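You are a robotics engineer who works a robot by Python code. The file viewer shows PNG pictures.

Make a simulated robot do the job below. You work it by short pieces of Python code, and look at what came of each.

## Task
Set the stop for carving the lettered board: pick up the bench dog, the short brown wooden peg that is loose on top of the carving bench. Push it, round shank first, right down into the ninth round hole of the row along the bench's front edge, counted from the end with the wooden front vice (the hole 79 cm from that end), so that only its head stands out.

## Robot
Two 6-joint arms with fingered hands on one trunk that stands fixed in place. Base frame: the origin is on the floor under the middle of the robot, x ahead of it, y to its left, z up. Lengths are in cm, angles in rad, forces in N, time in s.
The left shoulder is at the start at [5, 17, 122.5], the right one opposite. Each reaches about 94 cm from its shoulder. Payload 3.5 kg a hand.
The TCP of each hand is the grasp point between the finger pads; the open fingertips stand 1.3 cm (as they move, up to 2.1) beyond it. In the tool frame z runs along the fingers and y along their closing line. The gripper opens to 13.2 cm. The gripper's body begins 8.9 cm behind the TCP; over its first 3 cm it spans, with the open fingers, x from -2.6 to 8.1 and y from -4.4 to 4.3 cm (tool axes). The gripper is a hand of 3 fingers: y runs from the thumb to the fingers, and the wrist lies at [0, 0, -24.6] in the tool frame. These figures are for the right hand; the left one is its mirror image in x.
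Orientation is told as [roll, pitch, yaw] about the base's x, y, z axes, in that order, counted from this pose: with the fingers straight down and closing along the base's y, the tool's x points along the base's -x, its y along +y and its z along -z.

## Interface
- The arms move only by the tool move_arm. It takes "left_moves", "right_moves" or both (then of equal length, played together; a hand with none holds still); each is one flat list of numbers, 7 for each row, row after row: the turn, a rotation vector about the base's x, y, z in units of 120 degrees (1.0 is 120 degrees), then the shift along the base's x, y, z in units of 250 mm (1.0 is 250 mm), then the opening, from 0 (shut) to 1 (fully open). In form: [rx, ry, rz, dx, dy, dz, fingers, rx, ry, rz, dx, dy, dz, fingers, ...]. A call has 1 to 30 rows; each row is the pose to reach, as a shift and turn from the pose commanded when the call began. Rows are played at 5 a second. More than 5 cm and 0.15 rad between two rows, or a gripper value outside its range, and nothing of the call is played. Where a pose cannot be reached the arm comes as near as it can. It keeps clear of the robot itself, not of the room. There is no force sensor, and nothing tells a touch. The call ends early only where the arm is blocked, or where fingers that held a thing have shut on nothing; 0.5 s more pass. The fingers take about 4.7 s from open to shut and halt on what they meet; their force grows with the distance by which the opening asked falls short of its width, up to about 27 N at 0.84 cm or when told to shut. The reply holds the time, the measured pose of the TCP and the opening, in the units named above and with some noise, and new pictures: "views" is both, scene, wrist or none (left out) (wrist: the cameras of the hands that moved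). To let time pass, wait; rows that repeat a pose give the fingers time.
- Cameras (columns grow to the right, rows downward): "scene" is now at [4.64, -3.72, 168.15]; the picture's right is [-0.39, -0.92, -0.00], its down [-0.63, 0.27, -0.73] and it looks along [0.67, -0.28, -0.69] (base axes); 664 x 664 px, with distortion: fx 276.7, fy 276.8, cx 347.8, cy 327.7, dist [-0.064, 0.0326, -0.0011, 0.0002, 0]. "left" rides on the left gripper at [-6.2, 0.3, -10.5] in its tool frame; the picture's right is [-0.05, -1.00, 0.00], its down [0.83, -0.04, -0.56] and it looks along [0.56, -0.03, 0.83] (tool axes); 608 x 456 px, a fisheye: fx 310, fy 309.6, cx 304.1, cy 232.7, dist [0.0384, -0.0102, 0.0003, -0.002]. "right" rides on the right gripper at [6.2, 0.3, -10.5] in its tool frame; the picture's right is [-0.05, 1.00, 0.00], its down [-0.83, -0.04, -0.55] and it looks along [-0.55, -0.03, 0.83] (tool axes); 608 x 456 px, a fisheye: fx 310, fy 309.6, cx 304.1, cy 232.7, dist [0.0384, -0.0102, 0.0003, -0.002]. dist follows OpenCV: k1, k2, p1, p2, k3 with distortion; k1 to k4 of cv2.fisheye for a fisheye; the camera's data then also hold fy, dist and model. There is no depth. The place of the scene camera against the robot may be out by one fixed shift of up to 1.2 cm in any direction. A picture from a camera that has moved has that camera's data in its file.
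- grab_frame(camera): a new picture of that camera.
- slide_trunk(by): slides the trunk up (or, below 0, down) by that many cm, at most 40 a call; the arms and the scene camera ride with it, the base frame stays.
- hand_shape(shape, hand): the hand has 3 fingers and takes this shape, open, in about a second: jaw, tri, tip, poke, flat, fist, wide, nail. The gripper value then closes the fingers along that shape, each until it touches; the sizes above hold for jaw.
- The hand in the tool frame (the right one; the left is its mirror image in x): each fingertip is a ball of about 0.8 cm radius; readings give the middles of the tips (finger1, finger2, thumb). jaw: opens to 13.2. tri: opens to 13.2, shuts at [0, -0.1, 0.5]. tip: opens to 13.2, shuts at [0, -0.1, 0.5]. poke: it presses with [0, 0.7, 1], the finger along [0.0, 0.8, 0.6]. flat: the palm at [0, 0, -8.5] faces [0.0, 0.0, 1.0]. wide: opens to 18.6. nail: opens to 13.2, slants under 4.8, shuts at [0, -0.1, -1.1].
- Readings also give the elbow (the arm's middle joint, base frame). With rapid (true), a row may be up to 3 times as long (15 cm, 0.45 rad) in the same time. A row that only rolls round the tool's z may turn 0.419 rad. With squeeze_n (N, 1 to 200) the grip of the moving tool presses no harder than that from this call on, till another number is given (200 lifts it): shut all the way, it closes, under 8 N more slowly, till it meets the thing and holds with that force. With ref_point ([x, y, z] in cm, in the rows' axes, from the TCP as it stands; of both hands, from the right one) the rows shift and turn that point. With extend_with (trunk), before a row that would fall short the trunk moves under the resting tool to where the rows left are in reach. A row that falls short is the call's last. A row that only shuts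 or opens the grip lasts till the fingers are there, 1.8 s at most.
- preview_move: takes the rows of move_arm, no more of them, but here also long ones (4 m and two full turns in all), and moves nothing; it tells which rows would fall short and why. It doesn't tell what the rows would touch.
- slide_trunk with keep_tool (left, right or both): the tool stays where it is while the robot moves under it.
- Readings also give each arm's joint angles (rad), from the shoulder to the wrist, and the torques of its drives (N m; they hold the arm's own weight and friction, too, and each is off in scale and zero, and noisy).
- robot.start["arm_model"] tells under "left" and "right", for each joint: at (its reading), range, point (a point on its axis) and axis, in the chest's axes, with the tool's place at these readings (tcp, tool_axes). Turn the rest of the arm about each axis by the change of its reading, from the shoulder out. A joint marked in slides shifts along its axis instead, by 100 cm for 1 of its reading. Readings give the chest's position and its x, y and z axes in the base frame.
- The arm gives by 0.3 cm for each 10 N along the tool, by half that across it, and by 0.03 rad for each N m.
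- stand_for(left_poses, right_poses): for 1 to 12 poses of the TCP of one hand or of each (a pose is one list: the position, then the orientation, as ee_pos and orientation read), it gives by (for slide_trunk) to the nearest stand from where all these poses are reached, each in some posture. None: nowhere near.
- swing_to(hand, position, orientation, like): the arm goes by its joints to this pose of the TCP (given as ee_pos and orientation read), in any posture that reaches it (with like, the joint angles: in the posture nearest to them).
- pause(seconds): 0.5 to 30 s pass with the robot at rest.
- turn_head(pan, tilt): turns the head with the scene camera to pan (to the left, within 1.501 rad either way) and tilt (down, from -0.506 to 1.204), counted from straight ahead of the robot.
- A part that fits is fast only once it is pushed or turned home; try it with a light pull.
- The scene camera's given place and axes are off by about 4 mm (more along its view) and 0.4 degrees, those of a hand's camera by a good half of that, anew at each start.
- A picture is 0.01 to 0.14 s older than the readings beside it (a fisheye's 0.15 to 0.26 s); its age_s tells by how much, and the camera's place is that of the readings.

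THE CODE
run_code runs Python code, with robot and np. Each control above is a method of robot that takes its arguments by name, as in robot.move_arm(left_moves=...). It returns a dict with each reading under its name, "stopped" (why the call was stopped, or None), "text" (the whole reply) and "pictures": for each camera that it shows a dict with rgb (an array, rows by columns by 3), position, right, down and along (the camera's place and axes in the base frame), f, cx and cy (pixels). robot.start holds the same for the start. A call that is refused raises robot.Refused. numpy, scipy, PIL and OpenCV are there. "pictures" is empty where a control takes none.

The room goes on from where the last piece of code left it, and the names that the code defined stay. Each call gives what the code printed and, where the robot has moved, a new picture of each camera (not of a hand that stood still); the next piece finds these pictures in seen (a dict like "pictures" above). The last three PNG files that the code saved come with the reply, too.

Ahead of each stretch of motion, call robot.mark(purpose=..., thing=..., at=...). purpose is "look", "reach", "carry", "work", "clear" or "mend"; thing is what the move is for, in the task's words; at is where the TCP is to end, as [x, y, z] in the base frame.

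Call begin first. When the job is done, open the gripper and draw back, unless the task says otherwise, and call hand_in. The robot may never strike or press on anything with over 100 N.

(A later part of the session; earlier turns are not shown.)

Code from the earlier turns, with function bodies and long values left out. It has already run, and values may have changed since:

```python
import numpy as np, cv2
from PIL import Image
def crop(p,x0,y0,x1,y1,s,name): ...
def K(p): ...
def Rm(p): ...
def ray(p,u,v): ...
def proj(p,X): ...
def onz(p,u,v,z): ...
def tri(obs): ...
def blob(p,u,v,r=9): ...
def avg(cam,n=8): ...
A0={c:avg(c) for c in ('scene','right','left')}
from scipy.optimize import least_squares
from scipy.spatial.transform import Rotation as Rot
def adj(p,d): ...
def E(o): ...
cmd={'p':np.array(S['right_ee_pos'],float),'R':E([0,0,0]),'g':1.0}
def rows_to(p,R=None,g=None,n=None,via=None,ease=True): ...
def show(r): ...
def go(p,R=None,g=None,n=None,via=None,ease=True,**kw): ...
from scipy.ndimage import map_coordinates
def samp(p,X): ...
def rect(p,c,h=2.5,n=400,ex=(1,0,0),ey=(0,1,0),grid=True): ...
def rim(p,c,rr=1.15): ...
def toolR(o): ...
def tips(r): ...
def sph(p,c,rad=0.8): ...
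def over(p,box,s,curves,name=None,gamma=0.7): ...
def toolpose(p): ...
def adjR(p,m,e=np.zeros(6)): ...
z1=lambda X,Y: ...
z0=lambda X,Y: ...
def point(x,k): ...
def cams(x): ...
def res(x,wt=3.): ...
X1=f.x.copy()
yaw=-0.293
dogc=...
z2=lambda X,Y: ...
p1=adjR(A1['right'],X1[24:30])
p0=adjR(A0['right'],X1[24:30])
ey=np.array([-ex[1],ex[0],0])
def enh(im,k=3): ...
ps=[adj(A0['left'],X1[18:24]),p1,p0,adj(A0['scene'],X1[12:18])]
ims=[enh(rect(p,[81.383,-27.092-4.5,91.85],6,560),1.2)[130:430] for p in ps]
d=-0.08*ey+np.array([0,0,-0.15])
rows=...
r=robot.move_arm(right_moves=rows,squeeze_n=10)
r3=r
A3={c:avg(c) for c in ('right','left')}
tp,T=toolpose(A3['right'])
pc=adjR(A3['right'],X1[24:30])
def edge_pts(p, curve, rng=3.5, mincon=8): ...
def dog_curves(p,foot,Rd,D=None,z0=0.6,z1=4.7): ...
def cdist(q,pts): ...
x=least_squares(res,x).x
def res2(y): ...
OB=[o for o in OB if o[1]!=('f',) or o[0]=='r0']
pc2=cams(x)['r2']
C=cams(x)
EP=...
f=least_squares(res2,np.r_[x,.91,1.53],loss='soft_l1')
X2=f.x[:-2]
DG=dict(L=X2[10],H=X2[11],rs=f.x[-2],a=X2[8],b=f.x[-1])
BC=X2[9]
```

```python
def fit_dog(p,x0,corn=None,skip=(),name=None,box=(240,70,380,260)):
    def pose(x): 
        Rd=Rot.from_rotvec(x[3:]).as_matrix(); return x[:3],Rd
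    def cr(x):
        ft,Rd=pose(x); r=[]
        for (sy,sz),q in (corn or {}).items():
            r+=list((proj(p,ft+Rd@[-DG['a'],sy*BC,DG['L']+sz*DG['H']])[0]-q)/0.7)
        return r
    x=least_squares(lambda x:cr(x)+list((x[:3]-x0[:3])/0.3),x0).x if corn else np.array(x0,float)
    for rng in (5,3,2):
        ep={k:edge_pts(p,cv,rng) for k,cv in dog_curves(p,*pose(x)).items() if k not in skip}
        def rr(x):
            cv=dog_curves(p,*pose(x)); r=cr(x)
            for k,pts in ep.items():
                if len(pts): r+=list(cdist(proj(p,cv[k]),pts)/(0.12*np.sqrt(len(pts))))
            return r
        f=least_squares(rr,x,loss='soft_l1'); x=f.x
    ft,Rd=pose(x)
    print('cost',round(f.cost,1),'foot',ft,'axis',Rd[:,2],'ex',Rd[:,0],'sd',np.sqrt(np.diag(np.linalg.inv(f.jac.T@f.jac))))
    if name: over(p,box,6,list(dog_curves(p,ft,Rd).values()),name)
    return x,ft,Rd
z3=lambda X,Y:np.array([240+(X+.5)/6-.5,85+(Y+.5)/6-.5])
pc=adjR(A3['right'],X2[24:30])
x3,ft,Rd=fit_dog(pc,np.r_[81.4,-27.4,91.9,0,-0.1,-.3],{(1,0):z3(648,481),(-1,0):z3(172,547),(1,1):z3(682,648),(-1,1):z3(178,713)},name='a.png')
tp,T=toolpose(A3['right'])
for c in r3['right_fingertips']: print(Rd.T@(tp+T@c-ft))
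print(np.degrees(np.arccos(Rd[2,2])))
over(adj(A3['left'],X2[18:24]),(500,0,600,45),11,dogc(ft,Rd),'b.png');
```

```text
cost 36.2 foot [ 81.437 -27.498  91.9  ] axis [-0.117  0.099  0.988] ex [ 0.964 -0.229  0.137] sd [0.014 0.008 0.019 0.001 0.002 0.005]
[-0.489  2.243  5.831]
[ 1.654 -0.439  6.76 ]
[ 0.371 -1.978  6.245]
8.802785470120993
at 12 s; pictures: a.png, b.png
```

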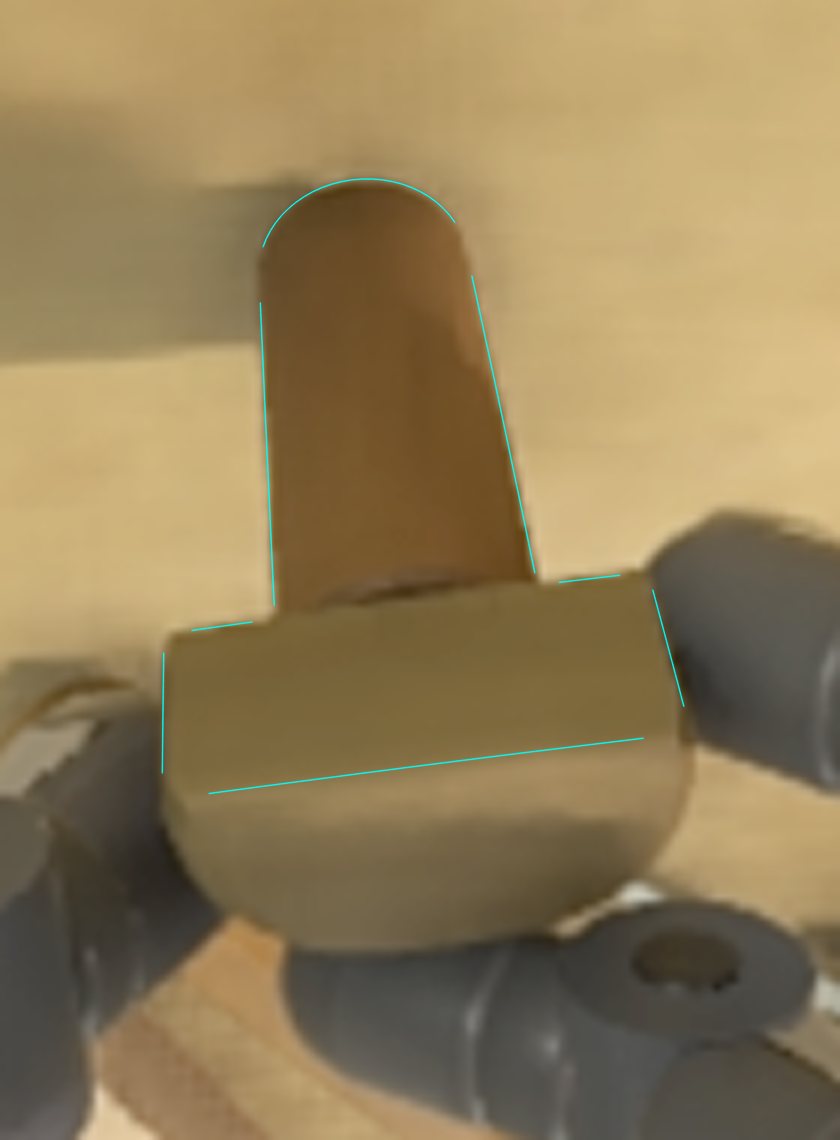

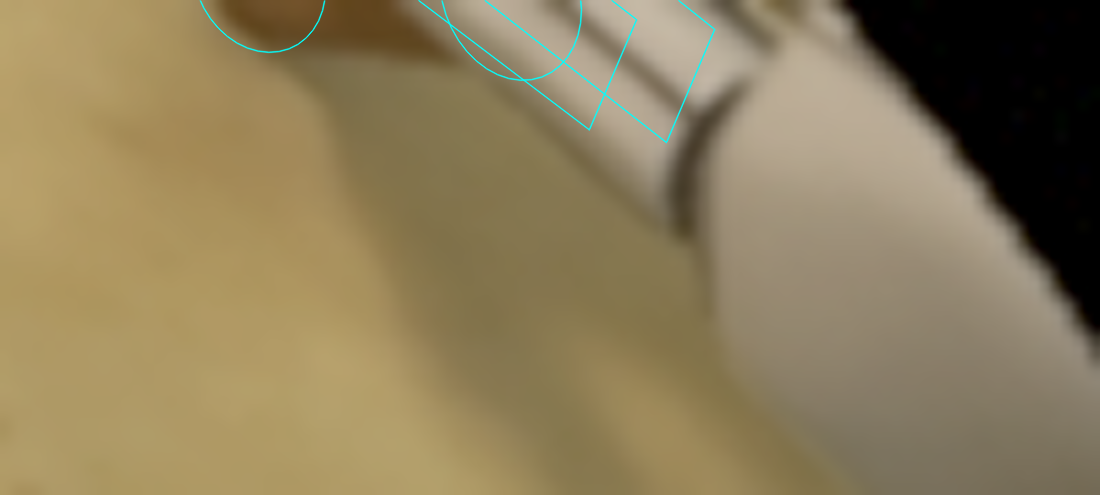

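```python
HOLE=np.array([73.335,-29.27,91.836])
def upright(ax):
    c=np.cross(ax,[0,0,1.]); s=np.linalg.norm(c); return c/s*np.arcsin(s)
rv=upright(Rd[:,2]); f1=HOLE+[0,0,0.7]
B=[ft,ft+[0,0,3.0],f1+[0,0,2.2],f1]; n=14; rows=[]
for i in range(1,n+1):
    t=i/n; s=t*t*(3-2*t); q=(1-s)**3*B[0]+3*s*(1-s)**2*B[1]+3*s*s*(1-s)*B[2]+s**3*B[3]
    a=np.clip((s-.05)/.85,0,1); a=a*a*(3-2*a)
    d=q+Rot.from_rotvec(rv*a).apply(tp-ft)-tp
    rows+=(rv*a/np.radians(120)).tolist()+(d/25).tolist()+[0.0]
pv=robot.preview_move(right_moves=rows)['text']; print(pv)
if 'every row is in reach' in pv:
    robot.mark(purpose='carry',thing='bench dog',at=(tp+d).round(1).tolist())
    r=robot.move_arm(right_moves=rows); cmd['p']=cmd['p']+d; cmd['R']=Rot.from_rotvec(rv)*cmd['R']; show(r); r4=r
    A4={c:avg(c,16) for c in ('right','left')}
    tp4,T4=toolpose(A4['right']); print(tp4,tp+d)
    pc=adjR(A4['right'],X2[24:30])
    g_ft,g_R=T.T@(ft-tp),T.T@Rd
    print('predicted',tp4+T4@g_ft,(T4@g_R)[:,2])
    x4,ft4,Rd4=fit_dog(pc,np.r_[tp4+T4@g_ft,Rot.from_matrix(T4@g_R).as_rotvec()],name='a.png',box=(230,55,390,240))
    circ=lambda c,r_:c+r_*np.c_[np.cos(np.linspace(0,2*np.pi,50)),np.sin(np.linspace(0,2*np.pi,50)),np.zeros(50)]
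    pl=adj(A4['left'],X2[18:24])
    Image.fromarray(np.vstack([over(pl,(500,30,590,80),11,[]),over(pl,(500,30,590,80),11,dogc(ft4,Rd4)+[circ(HOLE,1.15)])])).save('b.png')
```

```text
every row is in reach
right fingertips at the last pose, as now bent (base frame): [[73.5, -26.9, 98.4], [74.9, -30.0, 99.3], [73.4, -31.2, 98.7]]
t 15.5 stopped None
  right_ee_pos [73.71, -29.35, 99.24]
  right_orientation [0.063, -0.31, -0.316]
  right_width 1.63
  right_fingertips [[1.24, 2.33, 0.51], [-1.22, -0.39, 0.1], [-0.02, -1.8, 0.23]]
  right_joint angles [0.187, 1.574, 0.0, 0.201, 0.023, -1.257, -1.454]
  right_joint torques [-0.4, 15.54, 0.1, 0.6, 0.03, 0.3, 0.0]
  chest position [0.23, -0.01, 122.56]
[ 73.687 -29.445  98.924] [ 73.667 -29.547  99.099]
predicted [ 73.322 -29.169  92.363] [0.005 0.    1.   ]
cost 39.2 foot [ 73.321 -29.188  92.328] axis [0.003 0.002 1.   ] ex [ 0.974 -0.226 -0.003] sd [0.013 0.007 0.02  0.001 0.002 0.004]
at 16 s; pictures: scene, right, a.png, b.png
```

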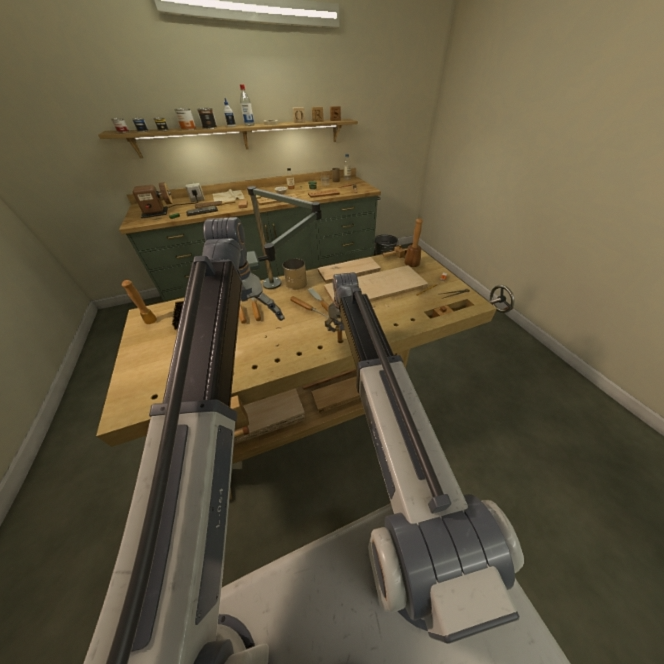

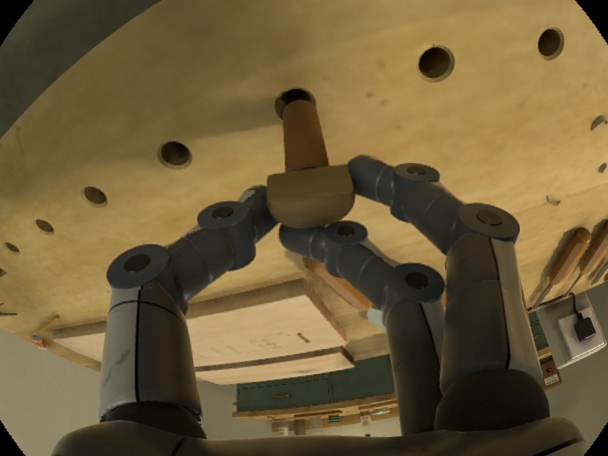

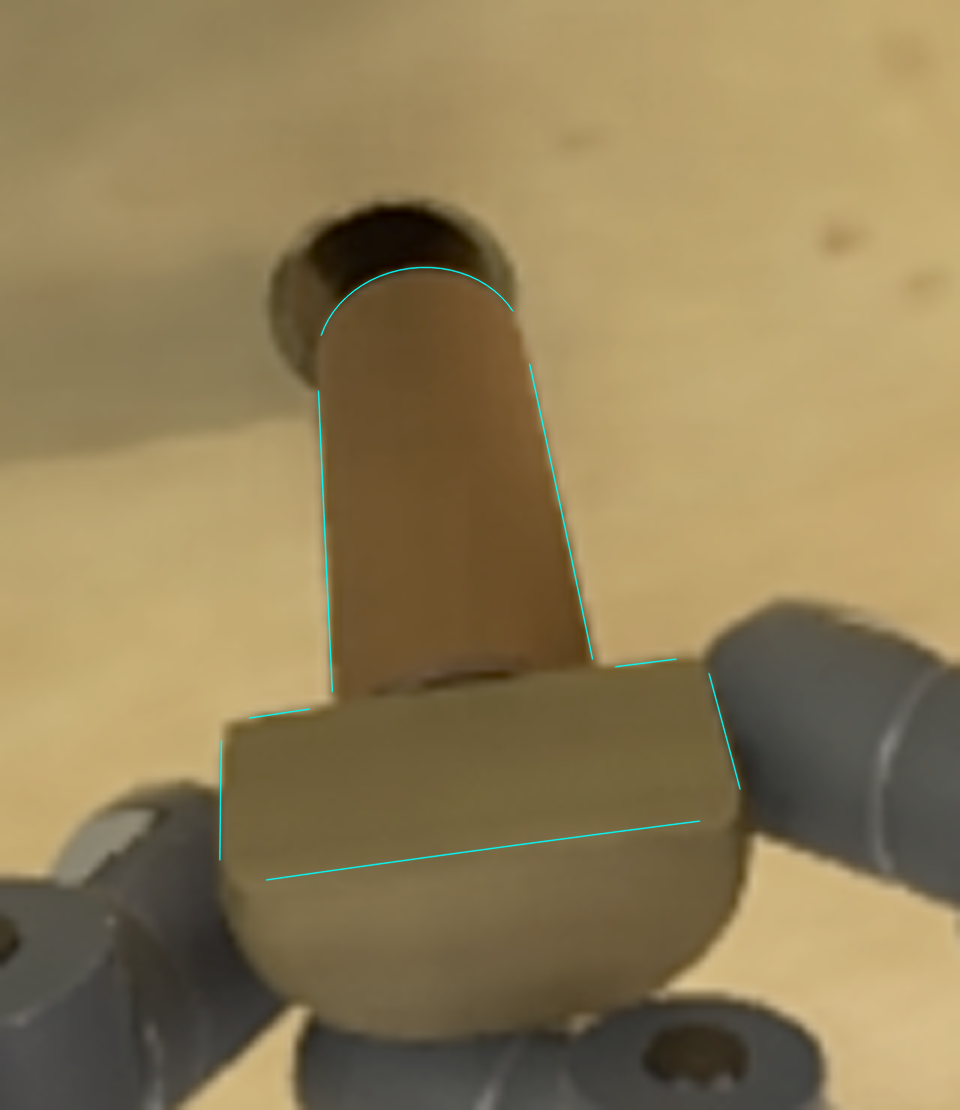

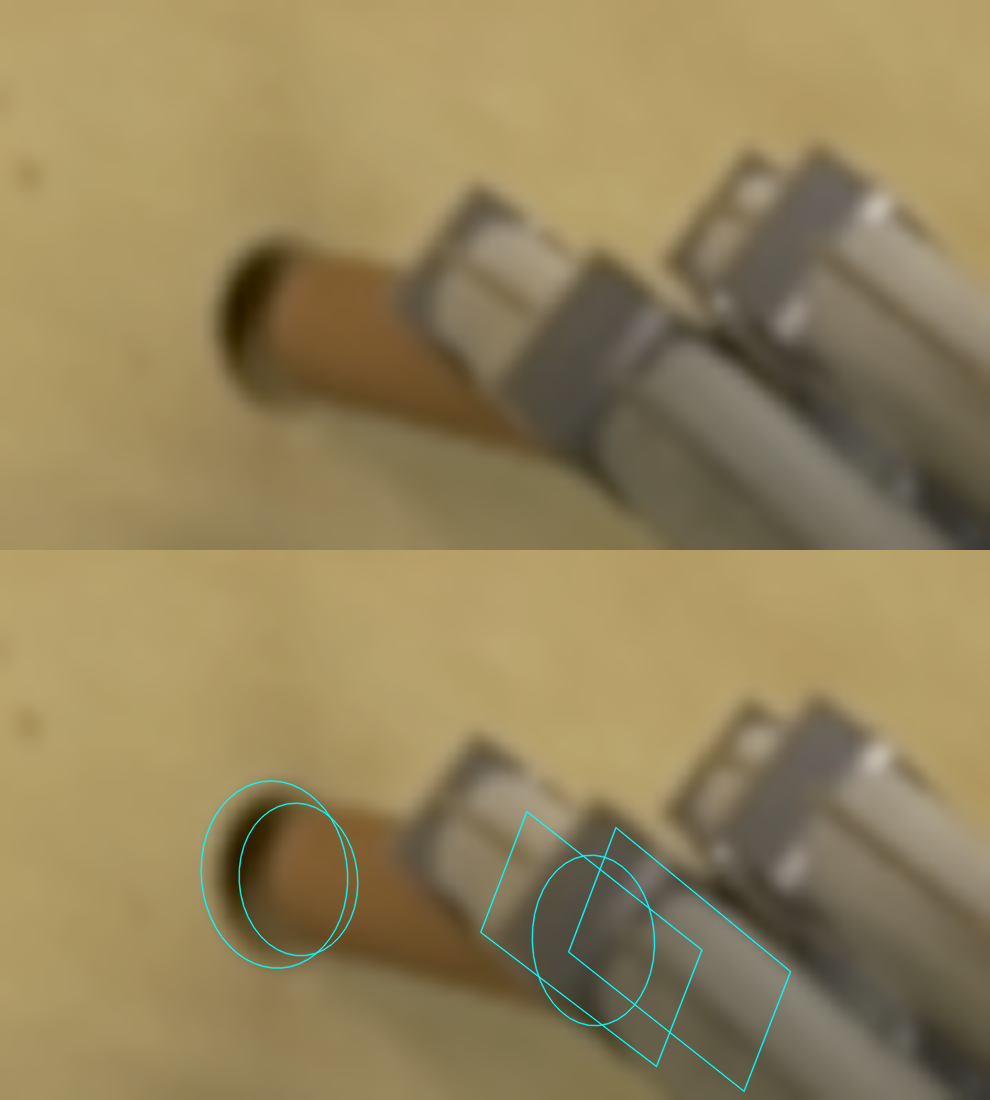

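```python
def holeP(i): return np.array([HOLE[0]+(i-9)*0.008,HOLE[1]-(i-9)*8.115,HOLE[2]])
def rim_pts(p,c,r0=1.15,w=0.13):
    th=np.linspace(0,2*np.pi,60,endpoint=False); rs=np.arange(r0-w-.05,r0+w+.051,0.005)
    X=c+np.stack([np.outer(np.cos(th),rs),np.outer(np.sin(th),rs),np.zeros((60,len(rs)))],-1)
    g=samp(p,X)[...,:2].mean(-1); dg=g[:,20:]-g[:,:-20]; k=dg.argmax(1)
    ok=(k>0)&(k<dg.shape[1]-1)&(dg.max(1)>5)
    return proj(p,X[np.arange(60),k+10][ok])
Image.fromarray(np.vstack([np.hstack([rect(pc,holeP(i)+[0,0,dz],2,240) for i in (7,8,9,10,11)]) for dz in (0,-.15,-.3)])).save('a.png')
```

```text
at 16 s; pictures: a.png
```

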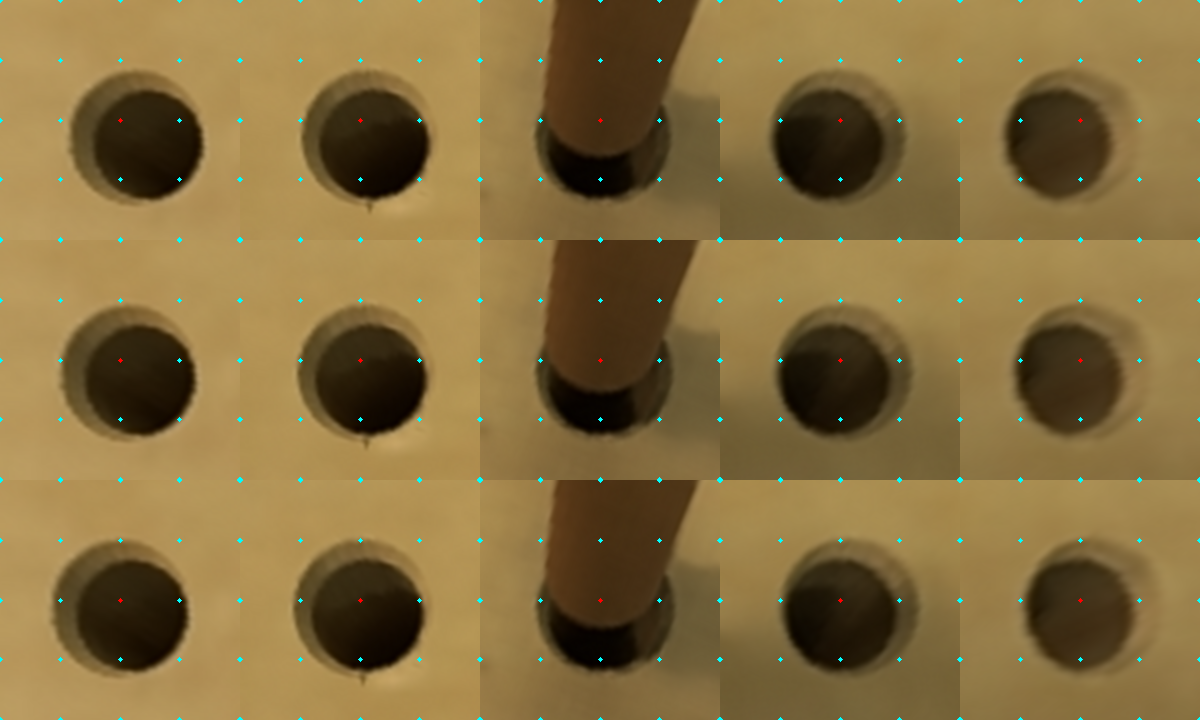

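```python
dd=[(-.08,-.09,-.1),(-.13,-.15,-.3),(-.13,-.15,-.55),(-.13,-.15,-.85),(-.13,-.15,-1.2),(-.13,-.15,-1.6),(-.13,-.15,-2.05),(-.13,-.15,-2.5)]
robot.mark(purpose='work',thing='bench dog into the ninth hole',at=(np.array(r4['right_ee_pos'])+dd[-1]).round(1).tolist())
rows=sum([[0,0,0,a/25,b/25,c/25,0.0] for a,b,c in dd],[])
r=robot.move_arm(right_moves=rows); cmd['p']=cmd['p']+dd[-1]; show(r); r5=r
A5={c:avg(c,12) for c in ('right','left')}
tp5,T5=toolpose(A5['right']); print(tp5)
pc=adjR(A5['right'],X2[24:30])
print('predicted',tp5+T5@g_ft,(T5@g_R)[:,2])
over(pc,(230,75,390,240),6,list(dog_curves(pc,tp5+T5@g_ft,T5@g_R).values()),'a.png')
Image.fromarray(np.vstack([np.hstack([rect(pc,holeP(i)+[0,0,dz],2,240) for i in (7,8,9,10,11)]) for dz in (0.15,0,-.15,-.3)])).save('b.png')
```

```text
t 17.4 stopped stopped in row 8 (right hand): the held thing left the tool; the commanded pose is now the measured one
  right_ee_pos [73.66, -29.66, 96.7]
  right_orientation [0.063, -0.31, -0.315]
  right_width 0.24
  right_fingertips [[1.11, 1.25, 0.51], [-1.17, 0.38, 0.46], [-0.03, -1.07, 0.47]]
  right_joint angles [0.188, 1.534, 0.0, 0.201, 0.024, -1.218, -1.457]
  right_joint torques [0.11, 15.17, 0.15, -0.71, 0.06, 0.31, -0.06]
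  chest position [0.22, -0.01, 122.56]
[ 73.768 -29.623  96.566]
predicted [ 73.416 -29.34   90.004] [ 0.003 -0.001  1.   ]
at 20 s; pictures: scene, right, a.png, b.png
```

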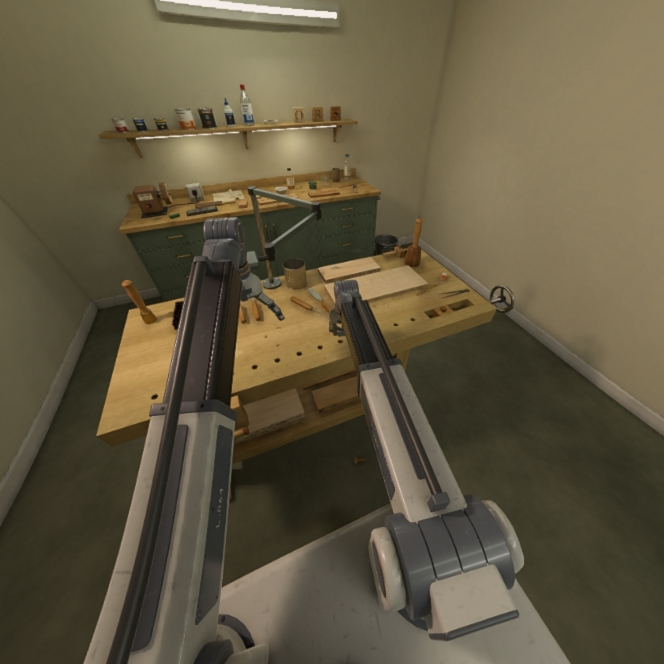

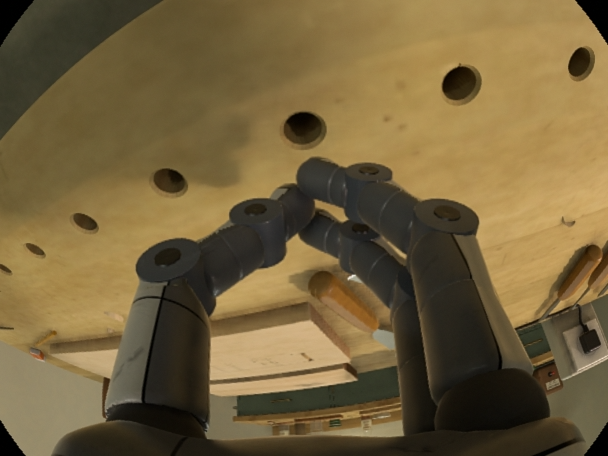

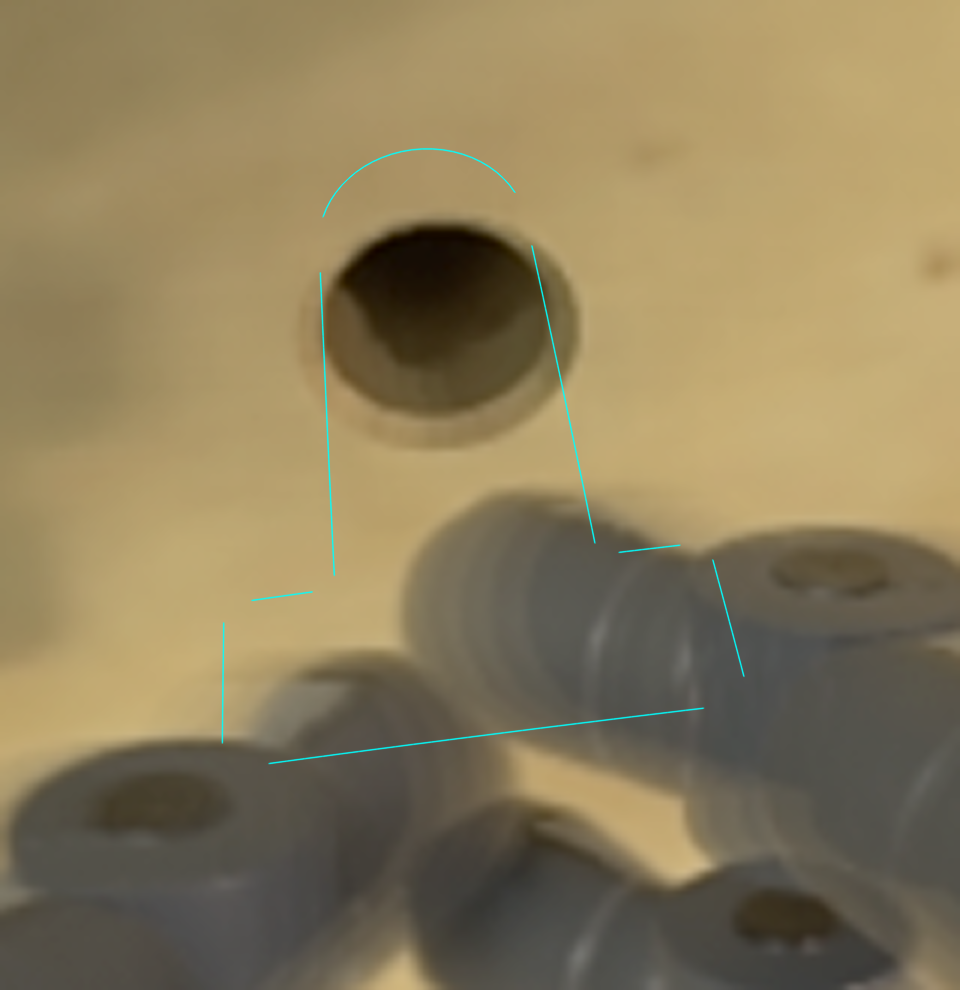

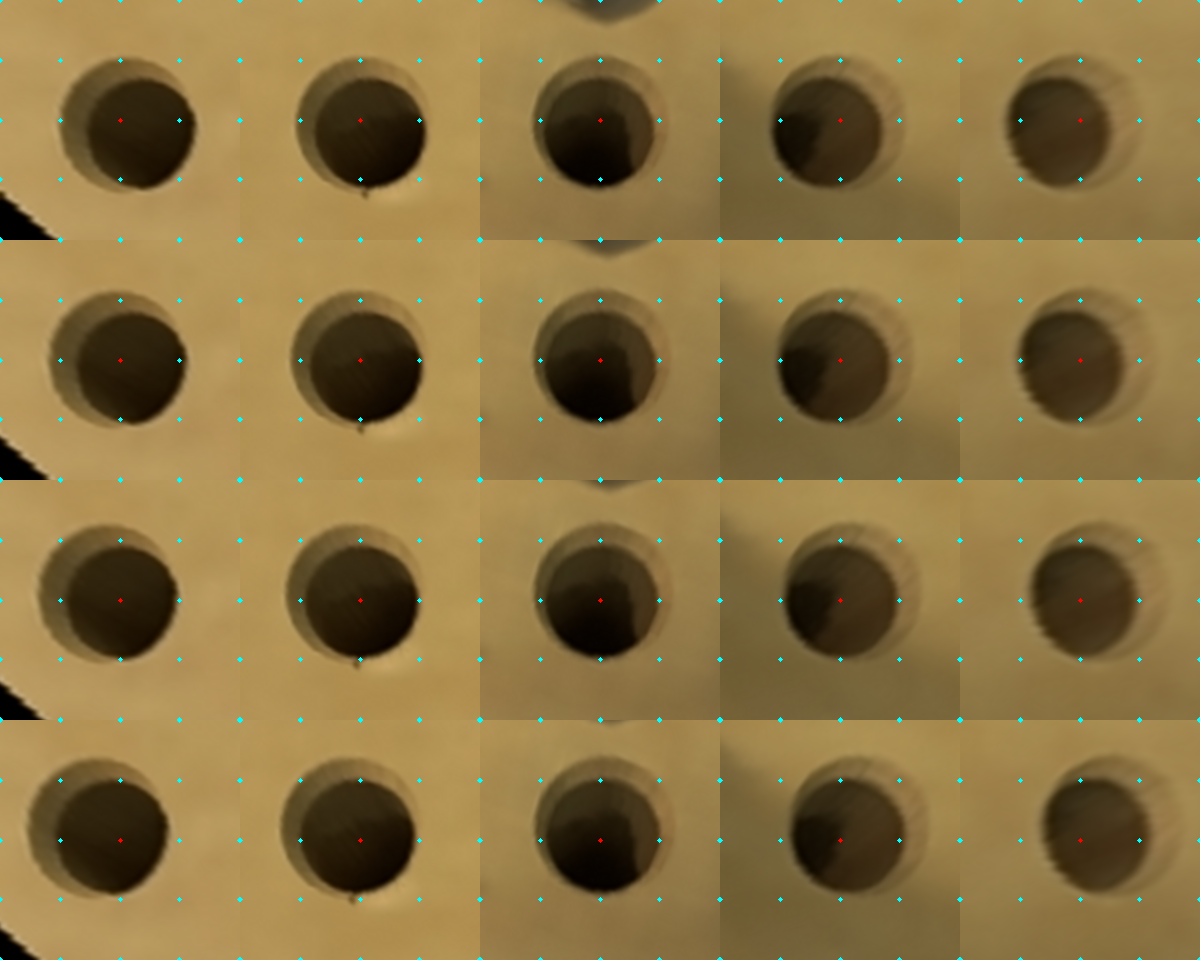

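```python
A6={c:avg(c,16) for c in ('right','left','scene')}
ps=adj(A6['scene'],X2[12:18]); pl=adj(A6['left'],X2[18:24])
q=onz(ps,358,460,1); print(q, proj(pl,q))
crop(ps,338,445,378,475,24,'a.png')
Image.fromarray(A6['left']['rgb']).resize((1216,912),Image.BICUBIC).save('b.png')
u,v=proj(pl,q)[0].astype(int); print(u,v)
over(pl,(u-20,v-15,u+20,v+15),24,[],'c.png');
print(r5['text'])
```

```text
[ 60.465 -33.784   1.   ] [[385.22   77.381]]
385 77
time_s: 17.4
left_ee_pos: [63.99, -0.97, 118.81]
left_orientation: [0.001, 0.001, -0.001]
left_width: 13.17
left_shape: jaw
left_fingertips: [[-1.22, 7.43, 0.49], [1.14, 7.48, 0.49], [0.02, -7.54, 0.39]]
left_joint angles: [-0.297, 1.902, 0.0, 0.23, 0.0, -1.902, 1.868]
left_joint torques: [-0.61, 13.6, -0.16, 7.21, 0.25, -0.09, -0.06]
left_elbow: [54.72, 1.71, 140.5]
right_ee_pos: [73.66, -29.66, 96.7]
right_orientation: [0.063, -0.31, -0.315]
right_width: 0.24
right_shape: tip
right_fingertips: [[1.11, 1.25, 0.51], [-1.17, 0.38, 0.46], [-0.03, -1.07, 0.47]]
right_joint angles: [0.188, 1.534, 0.0, 0.201, 0.024, -1.218, -1.457]
right_joint torques: [0.11, 15.17, 0.15, -0.71, 0.06, 0.31, -0.06]
right_elbow: [56.19, -26.71, 120.57]
right joints allow a turn about the tool's z of: [4.363, -1.396]
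trunk travel left (down, up): [-71.0, 0.0]
chest position: [0.22, -0.01, 122.56]
chest axes: [[1.0, 0.0, -0.0012], [0.0, 1.0, 0.0004], [0.0012, -0.0004, 1.0]]
head pan, tilt: [-0.403, 0.756]
stopped in row 8 (right hand): the held thing left the tool; the commanded pose is now the measured one
at 20 s; pictures: a.png, b.png, c.png
```

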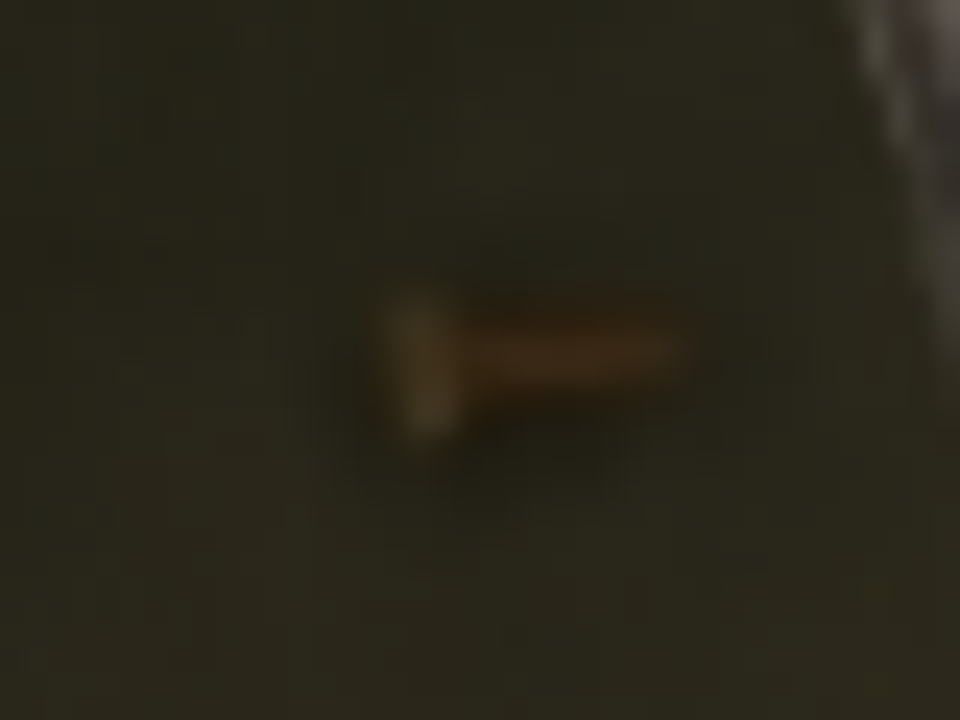

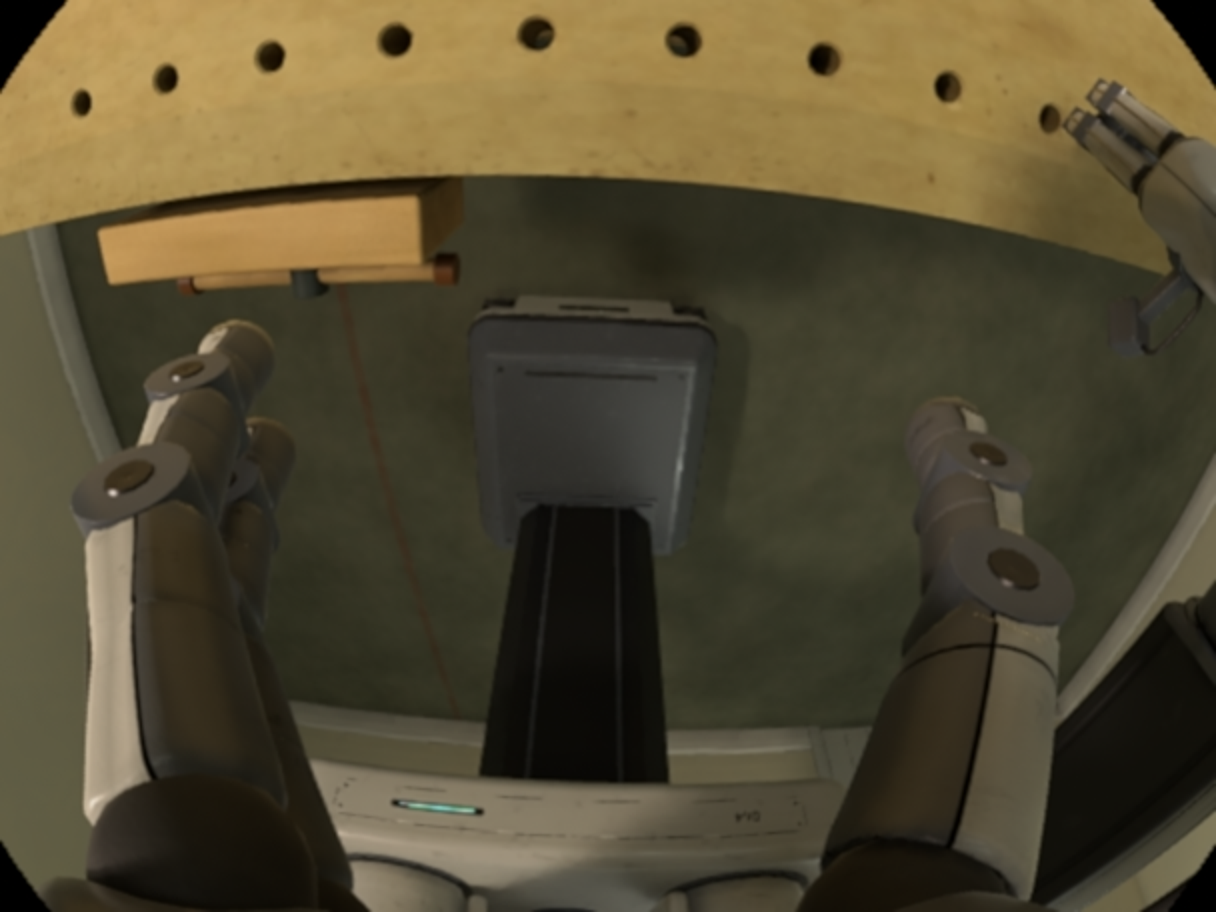

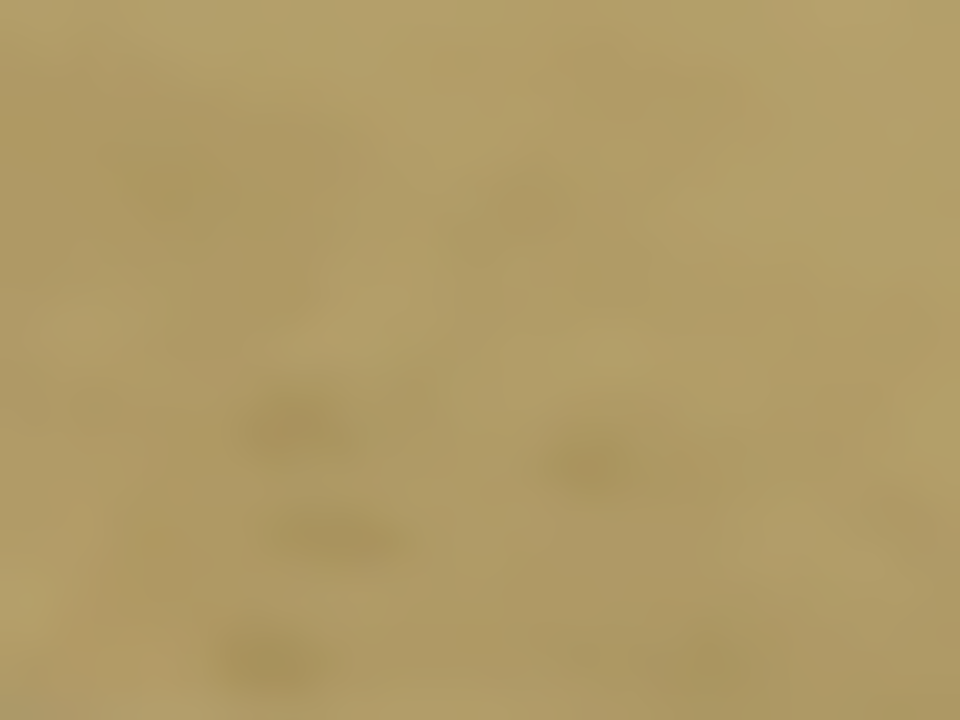

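```python
zz=lambda X,Y:(338+(X+.5)/24-.5,445+(Y+.5)/24-.5)
hd=onz(ps,*zz(392,365),1); fo=onz(ps,*zz(695,350),1); print(hd,fo,np.linalg.norm(hd-fo),np.degrees(np.arctan2(*(hd-fo)[1::-1])))
for q in [(49,116),(209,98),(231,89),(300,90),(500,114)]: print('top',onz(pl,*q,91.8))
for z in (75,80,85): print('handle',z,[onz(pl,*q,z) for q in [(90,146),(155,148),(229,141)]])
print('handle end',tri([(pl,225,135),(adj(A0['scene'],X2[12:18]),85+808/5,290+700/5)]))
s0=adj(A0['scene'],X2[12:18]); p0=adjR(A0['right'],X2[24:30])
over(s0,(215,350,425,510),5,[],'a.png'); over(p0,(230,110,608,240),3,[],'b.png')
print('base front',[onz(pl,*q,z) for q,z in [((300,149),5),((355,165),25),((300,158),25)]])
yawF=np.arctan2(*(fo-hd)[1::-1])
print(robot.stand_for(right_poses=[[60.4,-34,1.3,0,0,yawF],[50,-32,14,0,0,yawF]])['text'])
```

```text
[ 61.559 -31.594   1.   ] [ 58.99  -38.616   1.   ] 7.4776388735597825 69.90093018247276
top [63.442 35.978 91.8  ]
top [63.729 10.17  91.8  ]
top [64.777  7.411 91.8  ]
top [64.786 -0.726 91.8  ]
top [ 65.14  -27.202  91.8  ]
handle 75 [array([52.882, 42.604, 75.   ]), array([51.726, 26.955, 75.   ]), array([52.931, 11.925, 75.   ])]
handle 80 [array([54.455, 38.566, 80.   ]), array([53.406, 24.365, 80.   ]), array([54.5  , 10.726, 80.   ])]
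handle 85 [array([56.029, 34.528, 85.   ]), array([55.087, 21.775, 85.   ]), array([56.069,  9.527, 85.   ])]
handle end (array([56.146, 10.826, 82.075]), [0.0, 0.0])
base front [array([28.267, -1.114,  5.   ]), array([ 30.139, -21.094,  25.   ]), array([31.608, -1.25 , 25.   ])]
by: -70.0
at 20 s; pictures: scene, a.png, b.png
```

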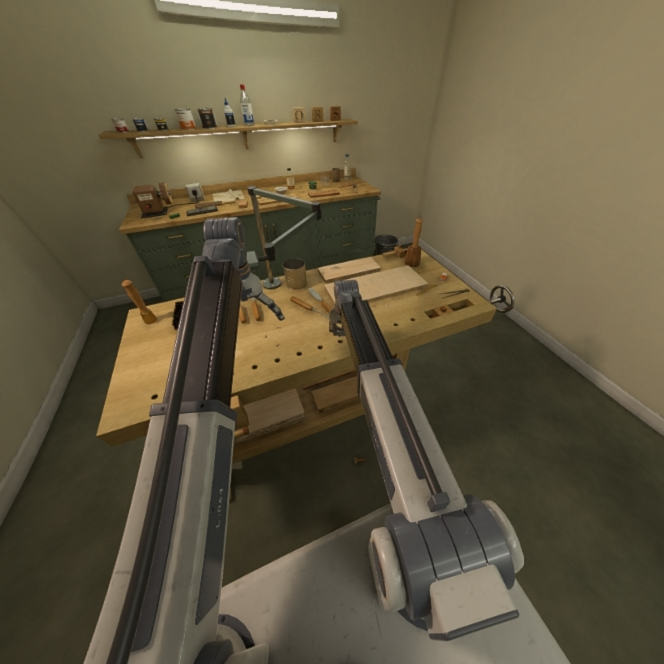

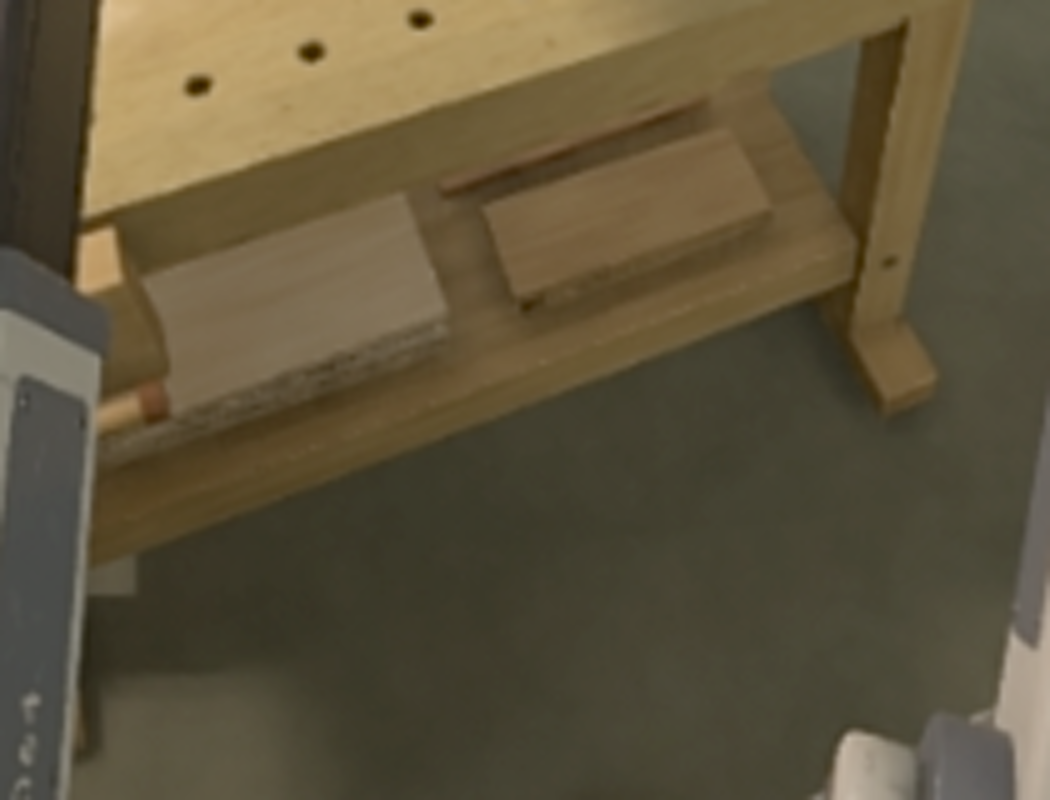

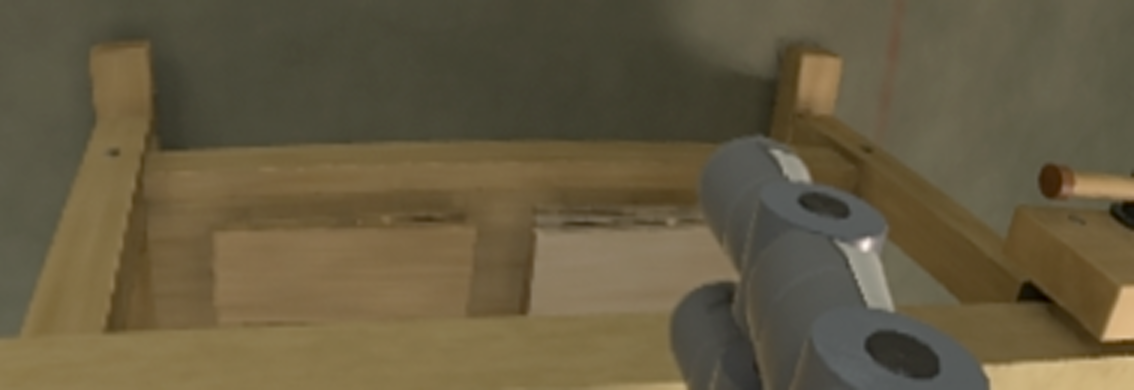

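```python
za=lambda X,Y:(215+(X+.5)/5-.5,350+(Y+.5)/5-.5); zb_=lambda X,Y:(230+(X+.5)/3-.5,110+(Y+.5)/3-.5)
print('bench foot',onz(s0,*za(888,420),0),'bolt',tri([(s0,*za(890,262)),(p0,*zb_(114,152))]),'stretcher',tri([(s0,*za(853,280)),(p0,*zb_(148,150))]))
cmd.update(p=np.array([73.7,-29.64,96.63]),R=E(r5['right_orientation']),g=0.02)
cmdL=dict(p=np.array([63.98,-1.0,118.81]),R=E([0,0,0]),g=1.0)
def rows_for(c,*a,**k):
    global cmd
    keep=cmd; cmd=c
    try: return rows_to(*a,**k)
    finally: cmd=keep
rr,nr=rows_for(cmd,[51,-33,96],E([0,0,yawF]),5.5/13.2,n=19,via=[66,-30,103])
rl,nl=rows_for(cmdL,[46,0,115],n=19)
pv=robot.preview_move(right_moves=rr,left_moves=rl)['text']; print(pv)
if 'every row is in reach' in pv:
    robot.mark(purpose='mend',thing='bench dog, fallen to the floor',at=[51,-33,96])
    r=robot.move_arm(right_moves=rr,left_moves=rl); cmd.update(nr); cmdL.update(nl); show(r); print(r['left_ee_pos'],r['left_elbow'],r['right_elbow'])
```

```text
bench foot [ 67.356 -60.73    0.   ] bolt (array([ 77.614, -63.92 ,  20.274]), [0.18, 0.18]) stretcher (array([ 79.049, -60.017,  16.45 ]), [0.17, 0.17])
every row is in reach
left fingertips at the last pose, as now bent (base frame): [[47.0, 7.4, 114.7], [44.6, 7.4, 114.7], [45.8, -7.5, 114.8]]
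right fingertips at the last pose, as now bent (base frame): [[51.8, -32.0, 95.7], [50.9, -34.2, 95.6], [50.5, -32.8, 95.8]]
t 24.7 stopped None
  right_ee_pos [51.01, -33.16, 96.12]
  right_orientation [-0.005, -0.002, -1.918]
  right_width 5.49
  right_fingertips [[1.23, 3.45, 0.42], [-1.2, 3.52, 0.58], [0.06, -3.58, 0.47]]
  right_joint angles [0.333, 1.538, 0.0, 0.068, -0.002, -1.541, 0.014]
  right_joint torques [-0.12, 11.61, 0.3, -1.05, 0.03, -0.03, -0.01]
  chest position [0.17, -0.01, 122.57]
[45.81, -0.0, 115.25] [37.1, 3.5, 136.24] [41.66, -29.85, 121.28]
at 25 s; pictures: scene, right, left
```

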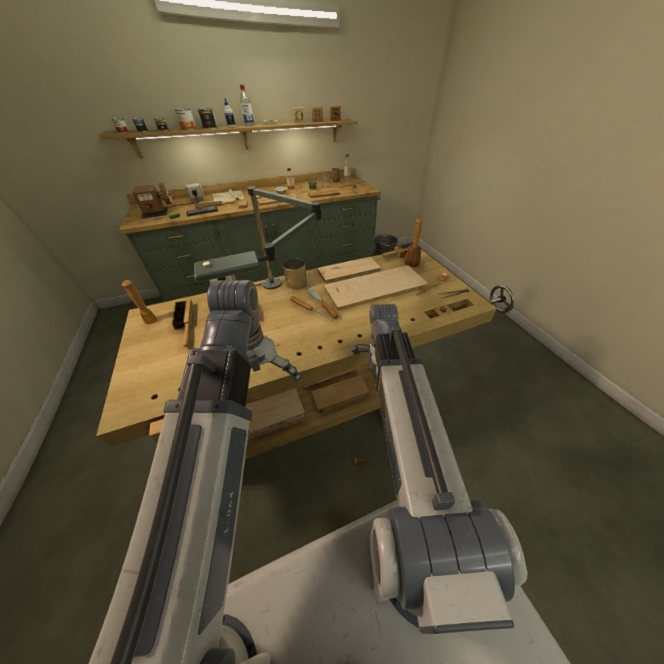

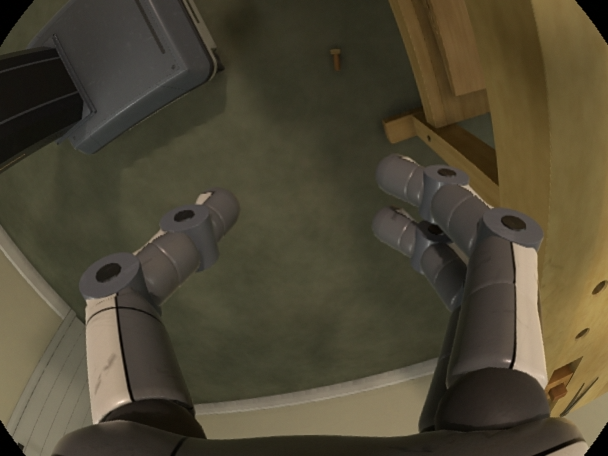

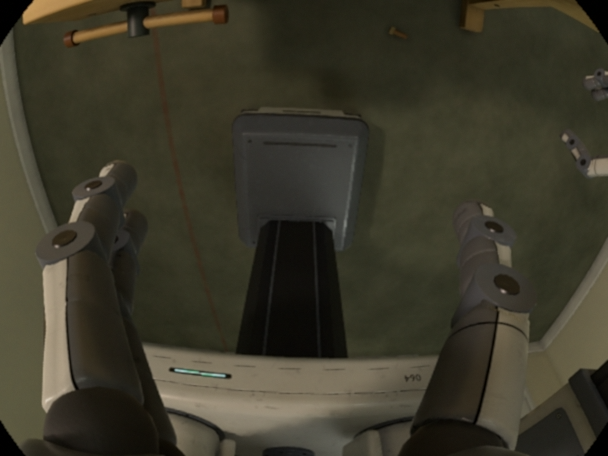

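```python
h=tri([(A6['left'],225,135),(seen['left'],221,15)])[0]; hub=tri([(A6['left'],155,148),(seen['left'],139,36)])[0]
print('handle end',h,'hub',hub)
print('dog',tri([(seen['left'],398,33),(seen['right'],336.5,59),(seen['scene'],360,459.5)]))
if h[0]>53 and hub[0]>51:
    robot.mark(purpose='mend',thing='bench dog, fallen to the floor',at=[51,-33,28])
    r=robot.slide_trunk(by=-40); print(r['stopped'],r['right_ee_pos'],r['left_ee_pos'])
    if not r['stopped']:
        r=robot.slide_trunk(by=-28); show(r); print(r['left_ee_pos'])
```

```text
handle end [56.473 11.207 82.195] hub [54.668 23.096 82.951]
dog (array([ 61.47 , -35.346,  -1.704]), [0.37, 0.57, 0.51])
None [51.1, -32.95, 56.03] [45.79, -0.08, 75.2]
t 34.2 stopped None
  right_ee_pos [51.03, -32.97, 28.1]
  right_orientation [-0.005, -0.002, -1.918]
  right_width 5.49
  right_fingertips [[1.23, 3.45, 0.42], [-1.2, 3.52, 0.58], [0.06, -3.58, 0.47]]
  right_joint angles [0.333, 1.536, 0.0, 0.068, -0.002, -1.539, 0.014]
  right_joint torques [-0.58, 11.56, 0.16, -0.46, 0.05, 0.03, 0.0]
  chest position [0.01, -0.15, 54.52]
[45.64, 0.06, 47.25]
at 34 s; pictures: scene, right, left
```

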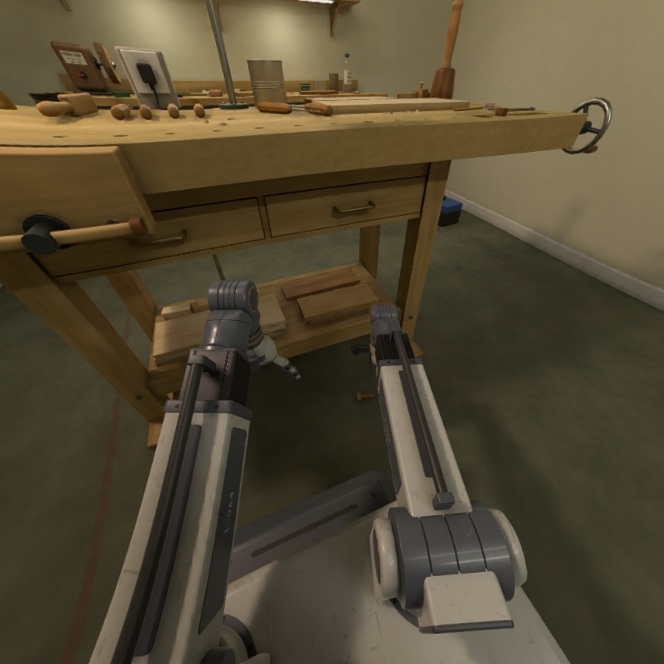

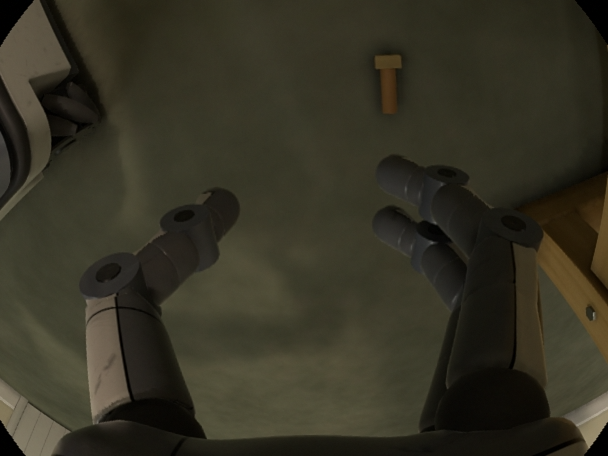

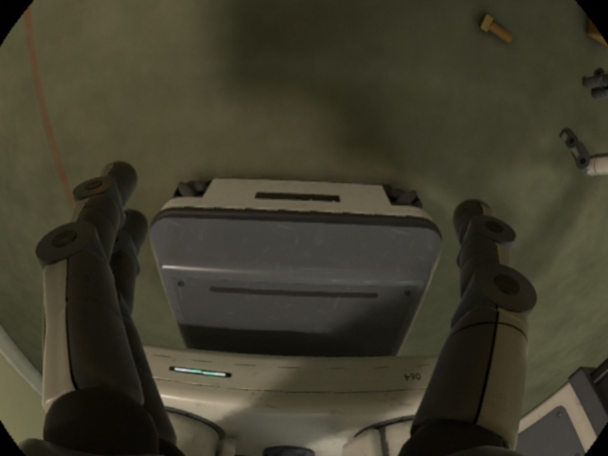

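```python
r7=r; A7={c:avg(c,12) for c in ('right','left','scene')}
cmd['p']=cmd['p']+[0,0,-68]; cmdL['p']=cmdL['p']+[0,0,-68]
pc=adjR(A7['right'],X2[24:30]); print(toolpose(A7['right'])[0])
c=onz(pc,389,84,0.92); print(c)
a=-np.array([np.cos(yawF),np.sin(yawF),0]); b=np.cross([0,0,1],a)
Image.fromarray(np.hstack([(255*(rect(p,c,5,560,a,b)/255.)**.6).astype(np.uint8) for p in (pc,adj(A7['left'],X2[18:24]))])).save('a.png')
```

```text
[ 50.933 -33.035  28.101]
[ 60.668 -35.136   0.92 ]
at 34 s; pictures: a.png
```

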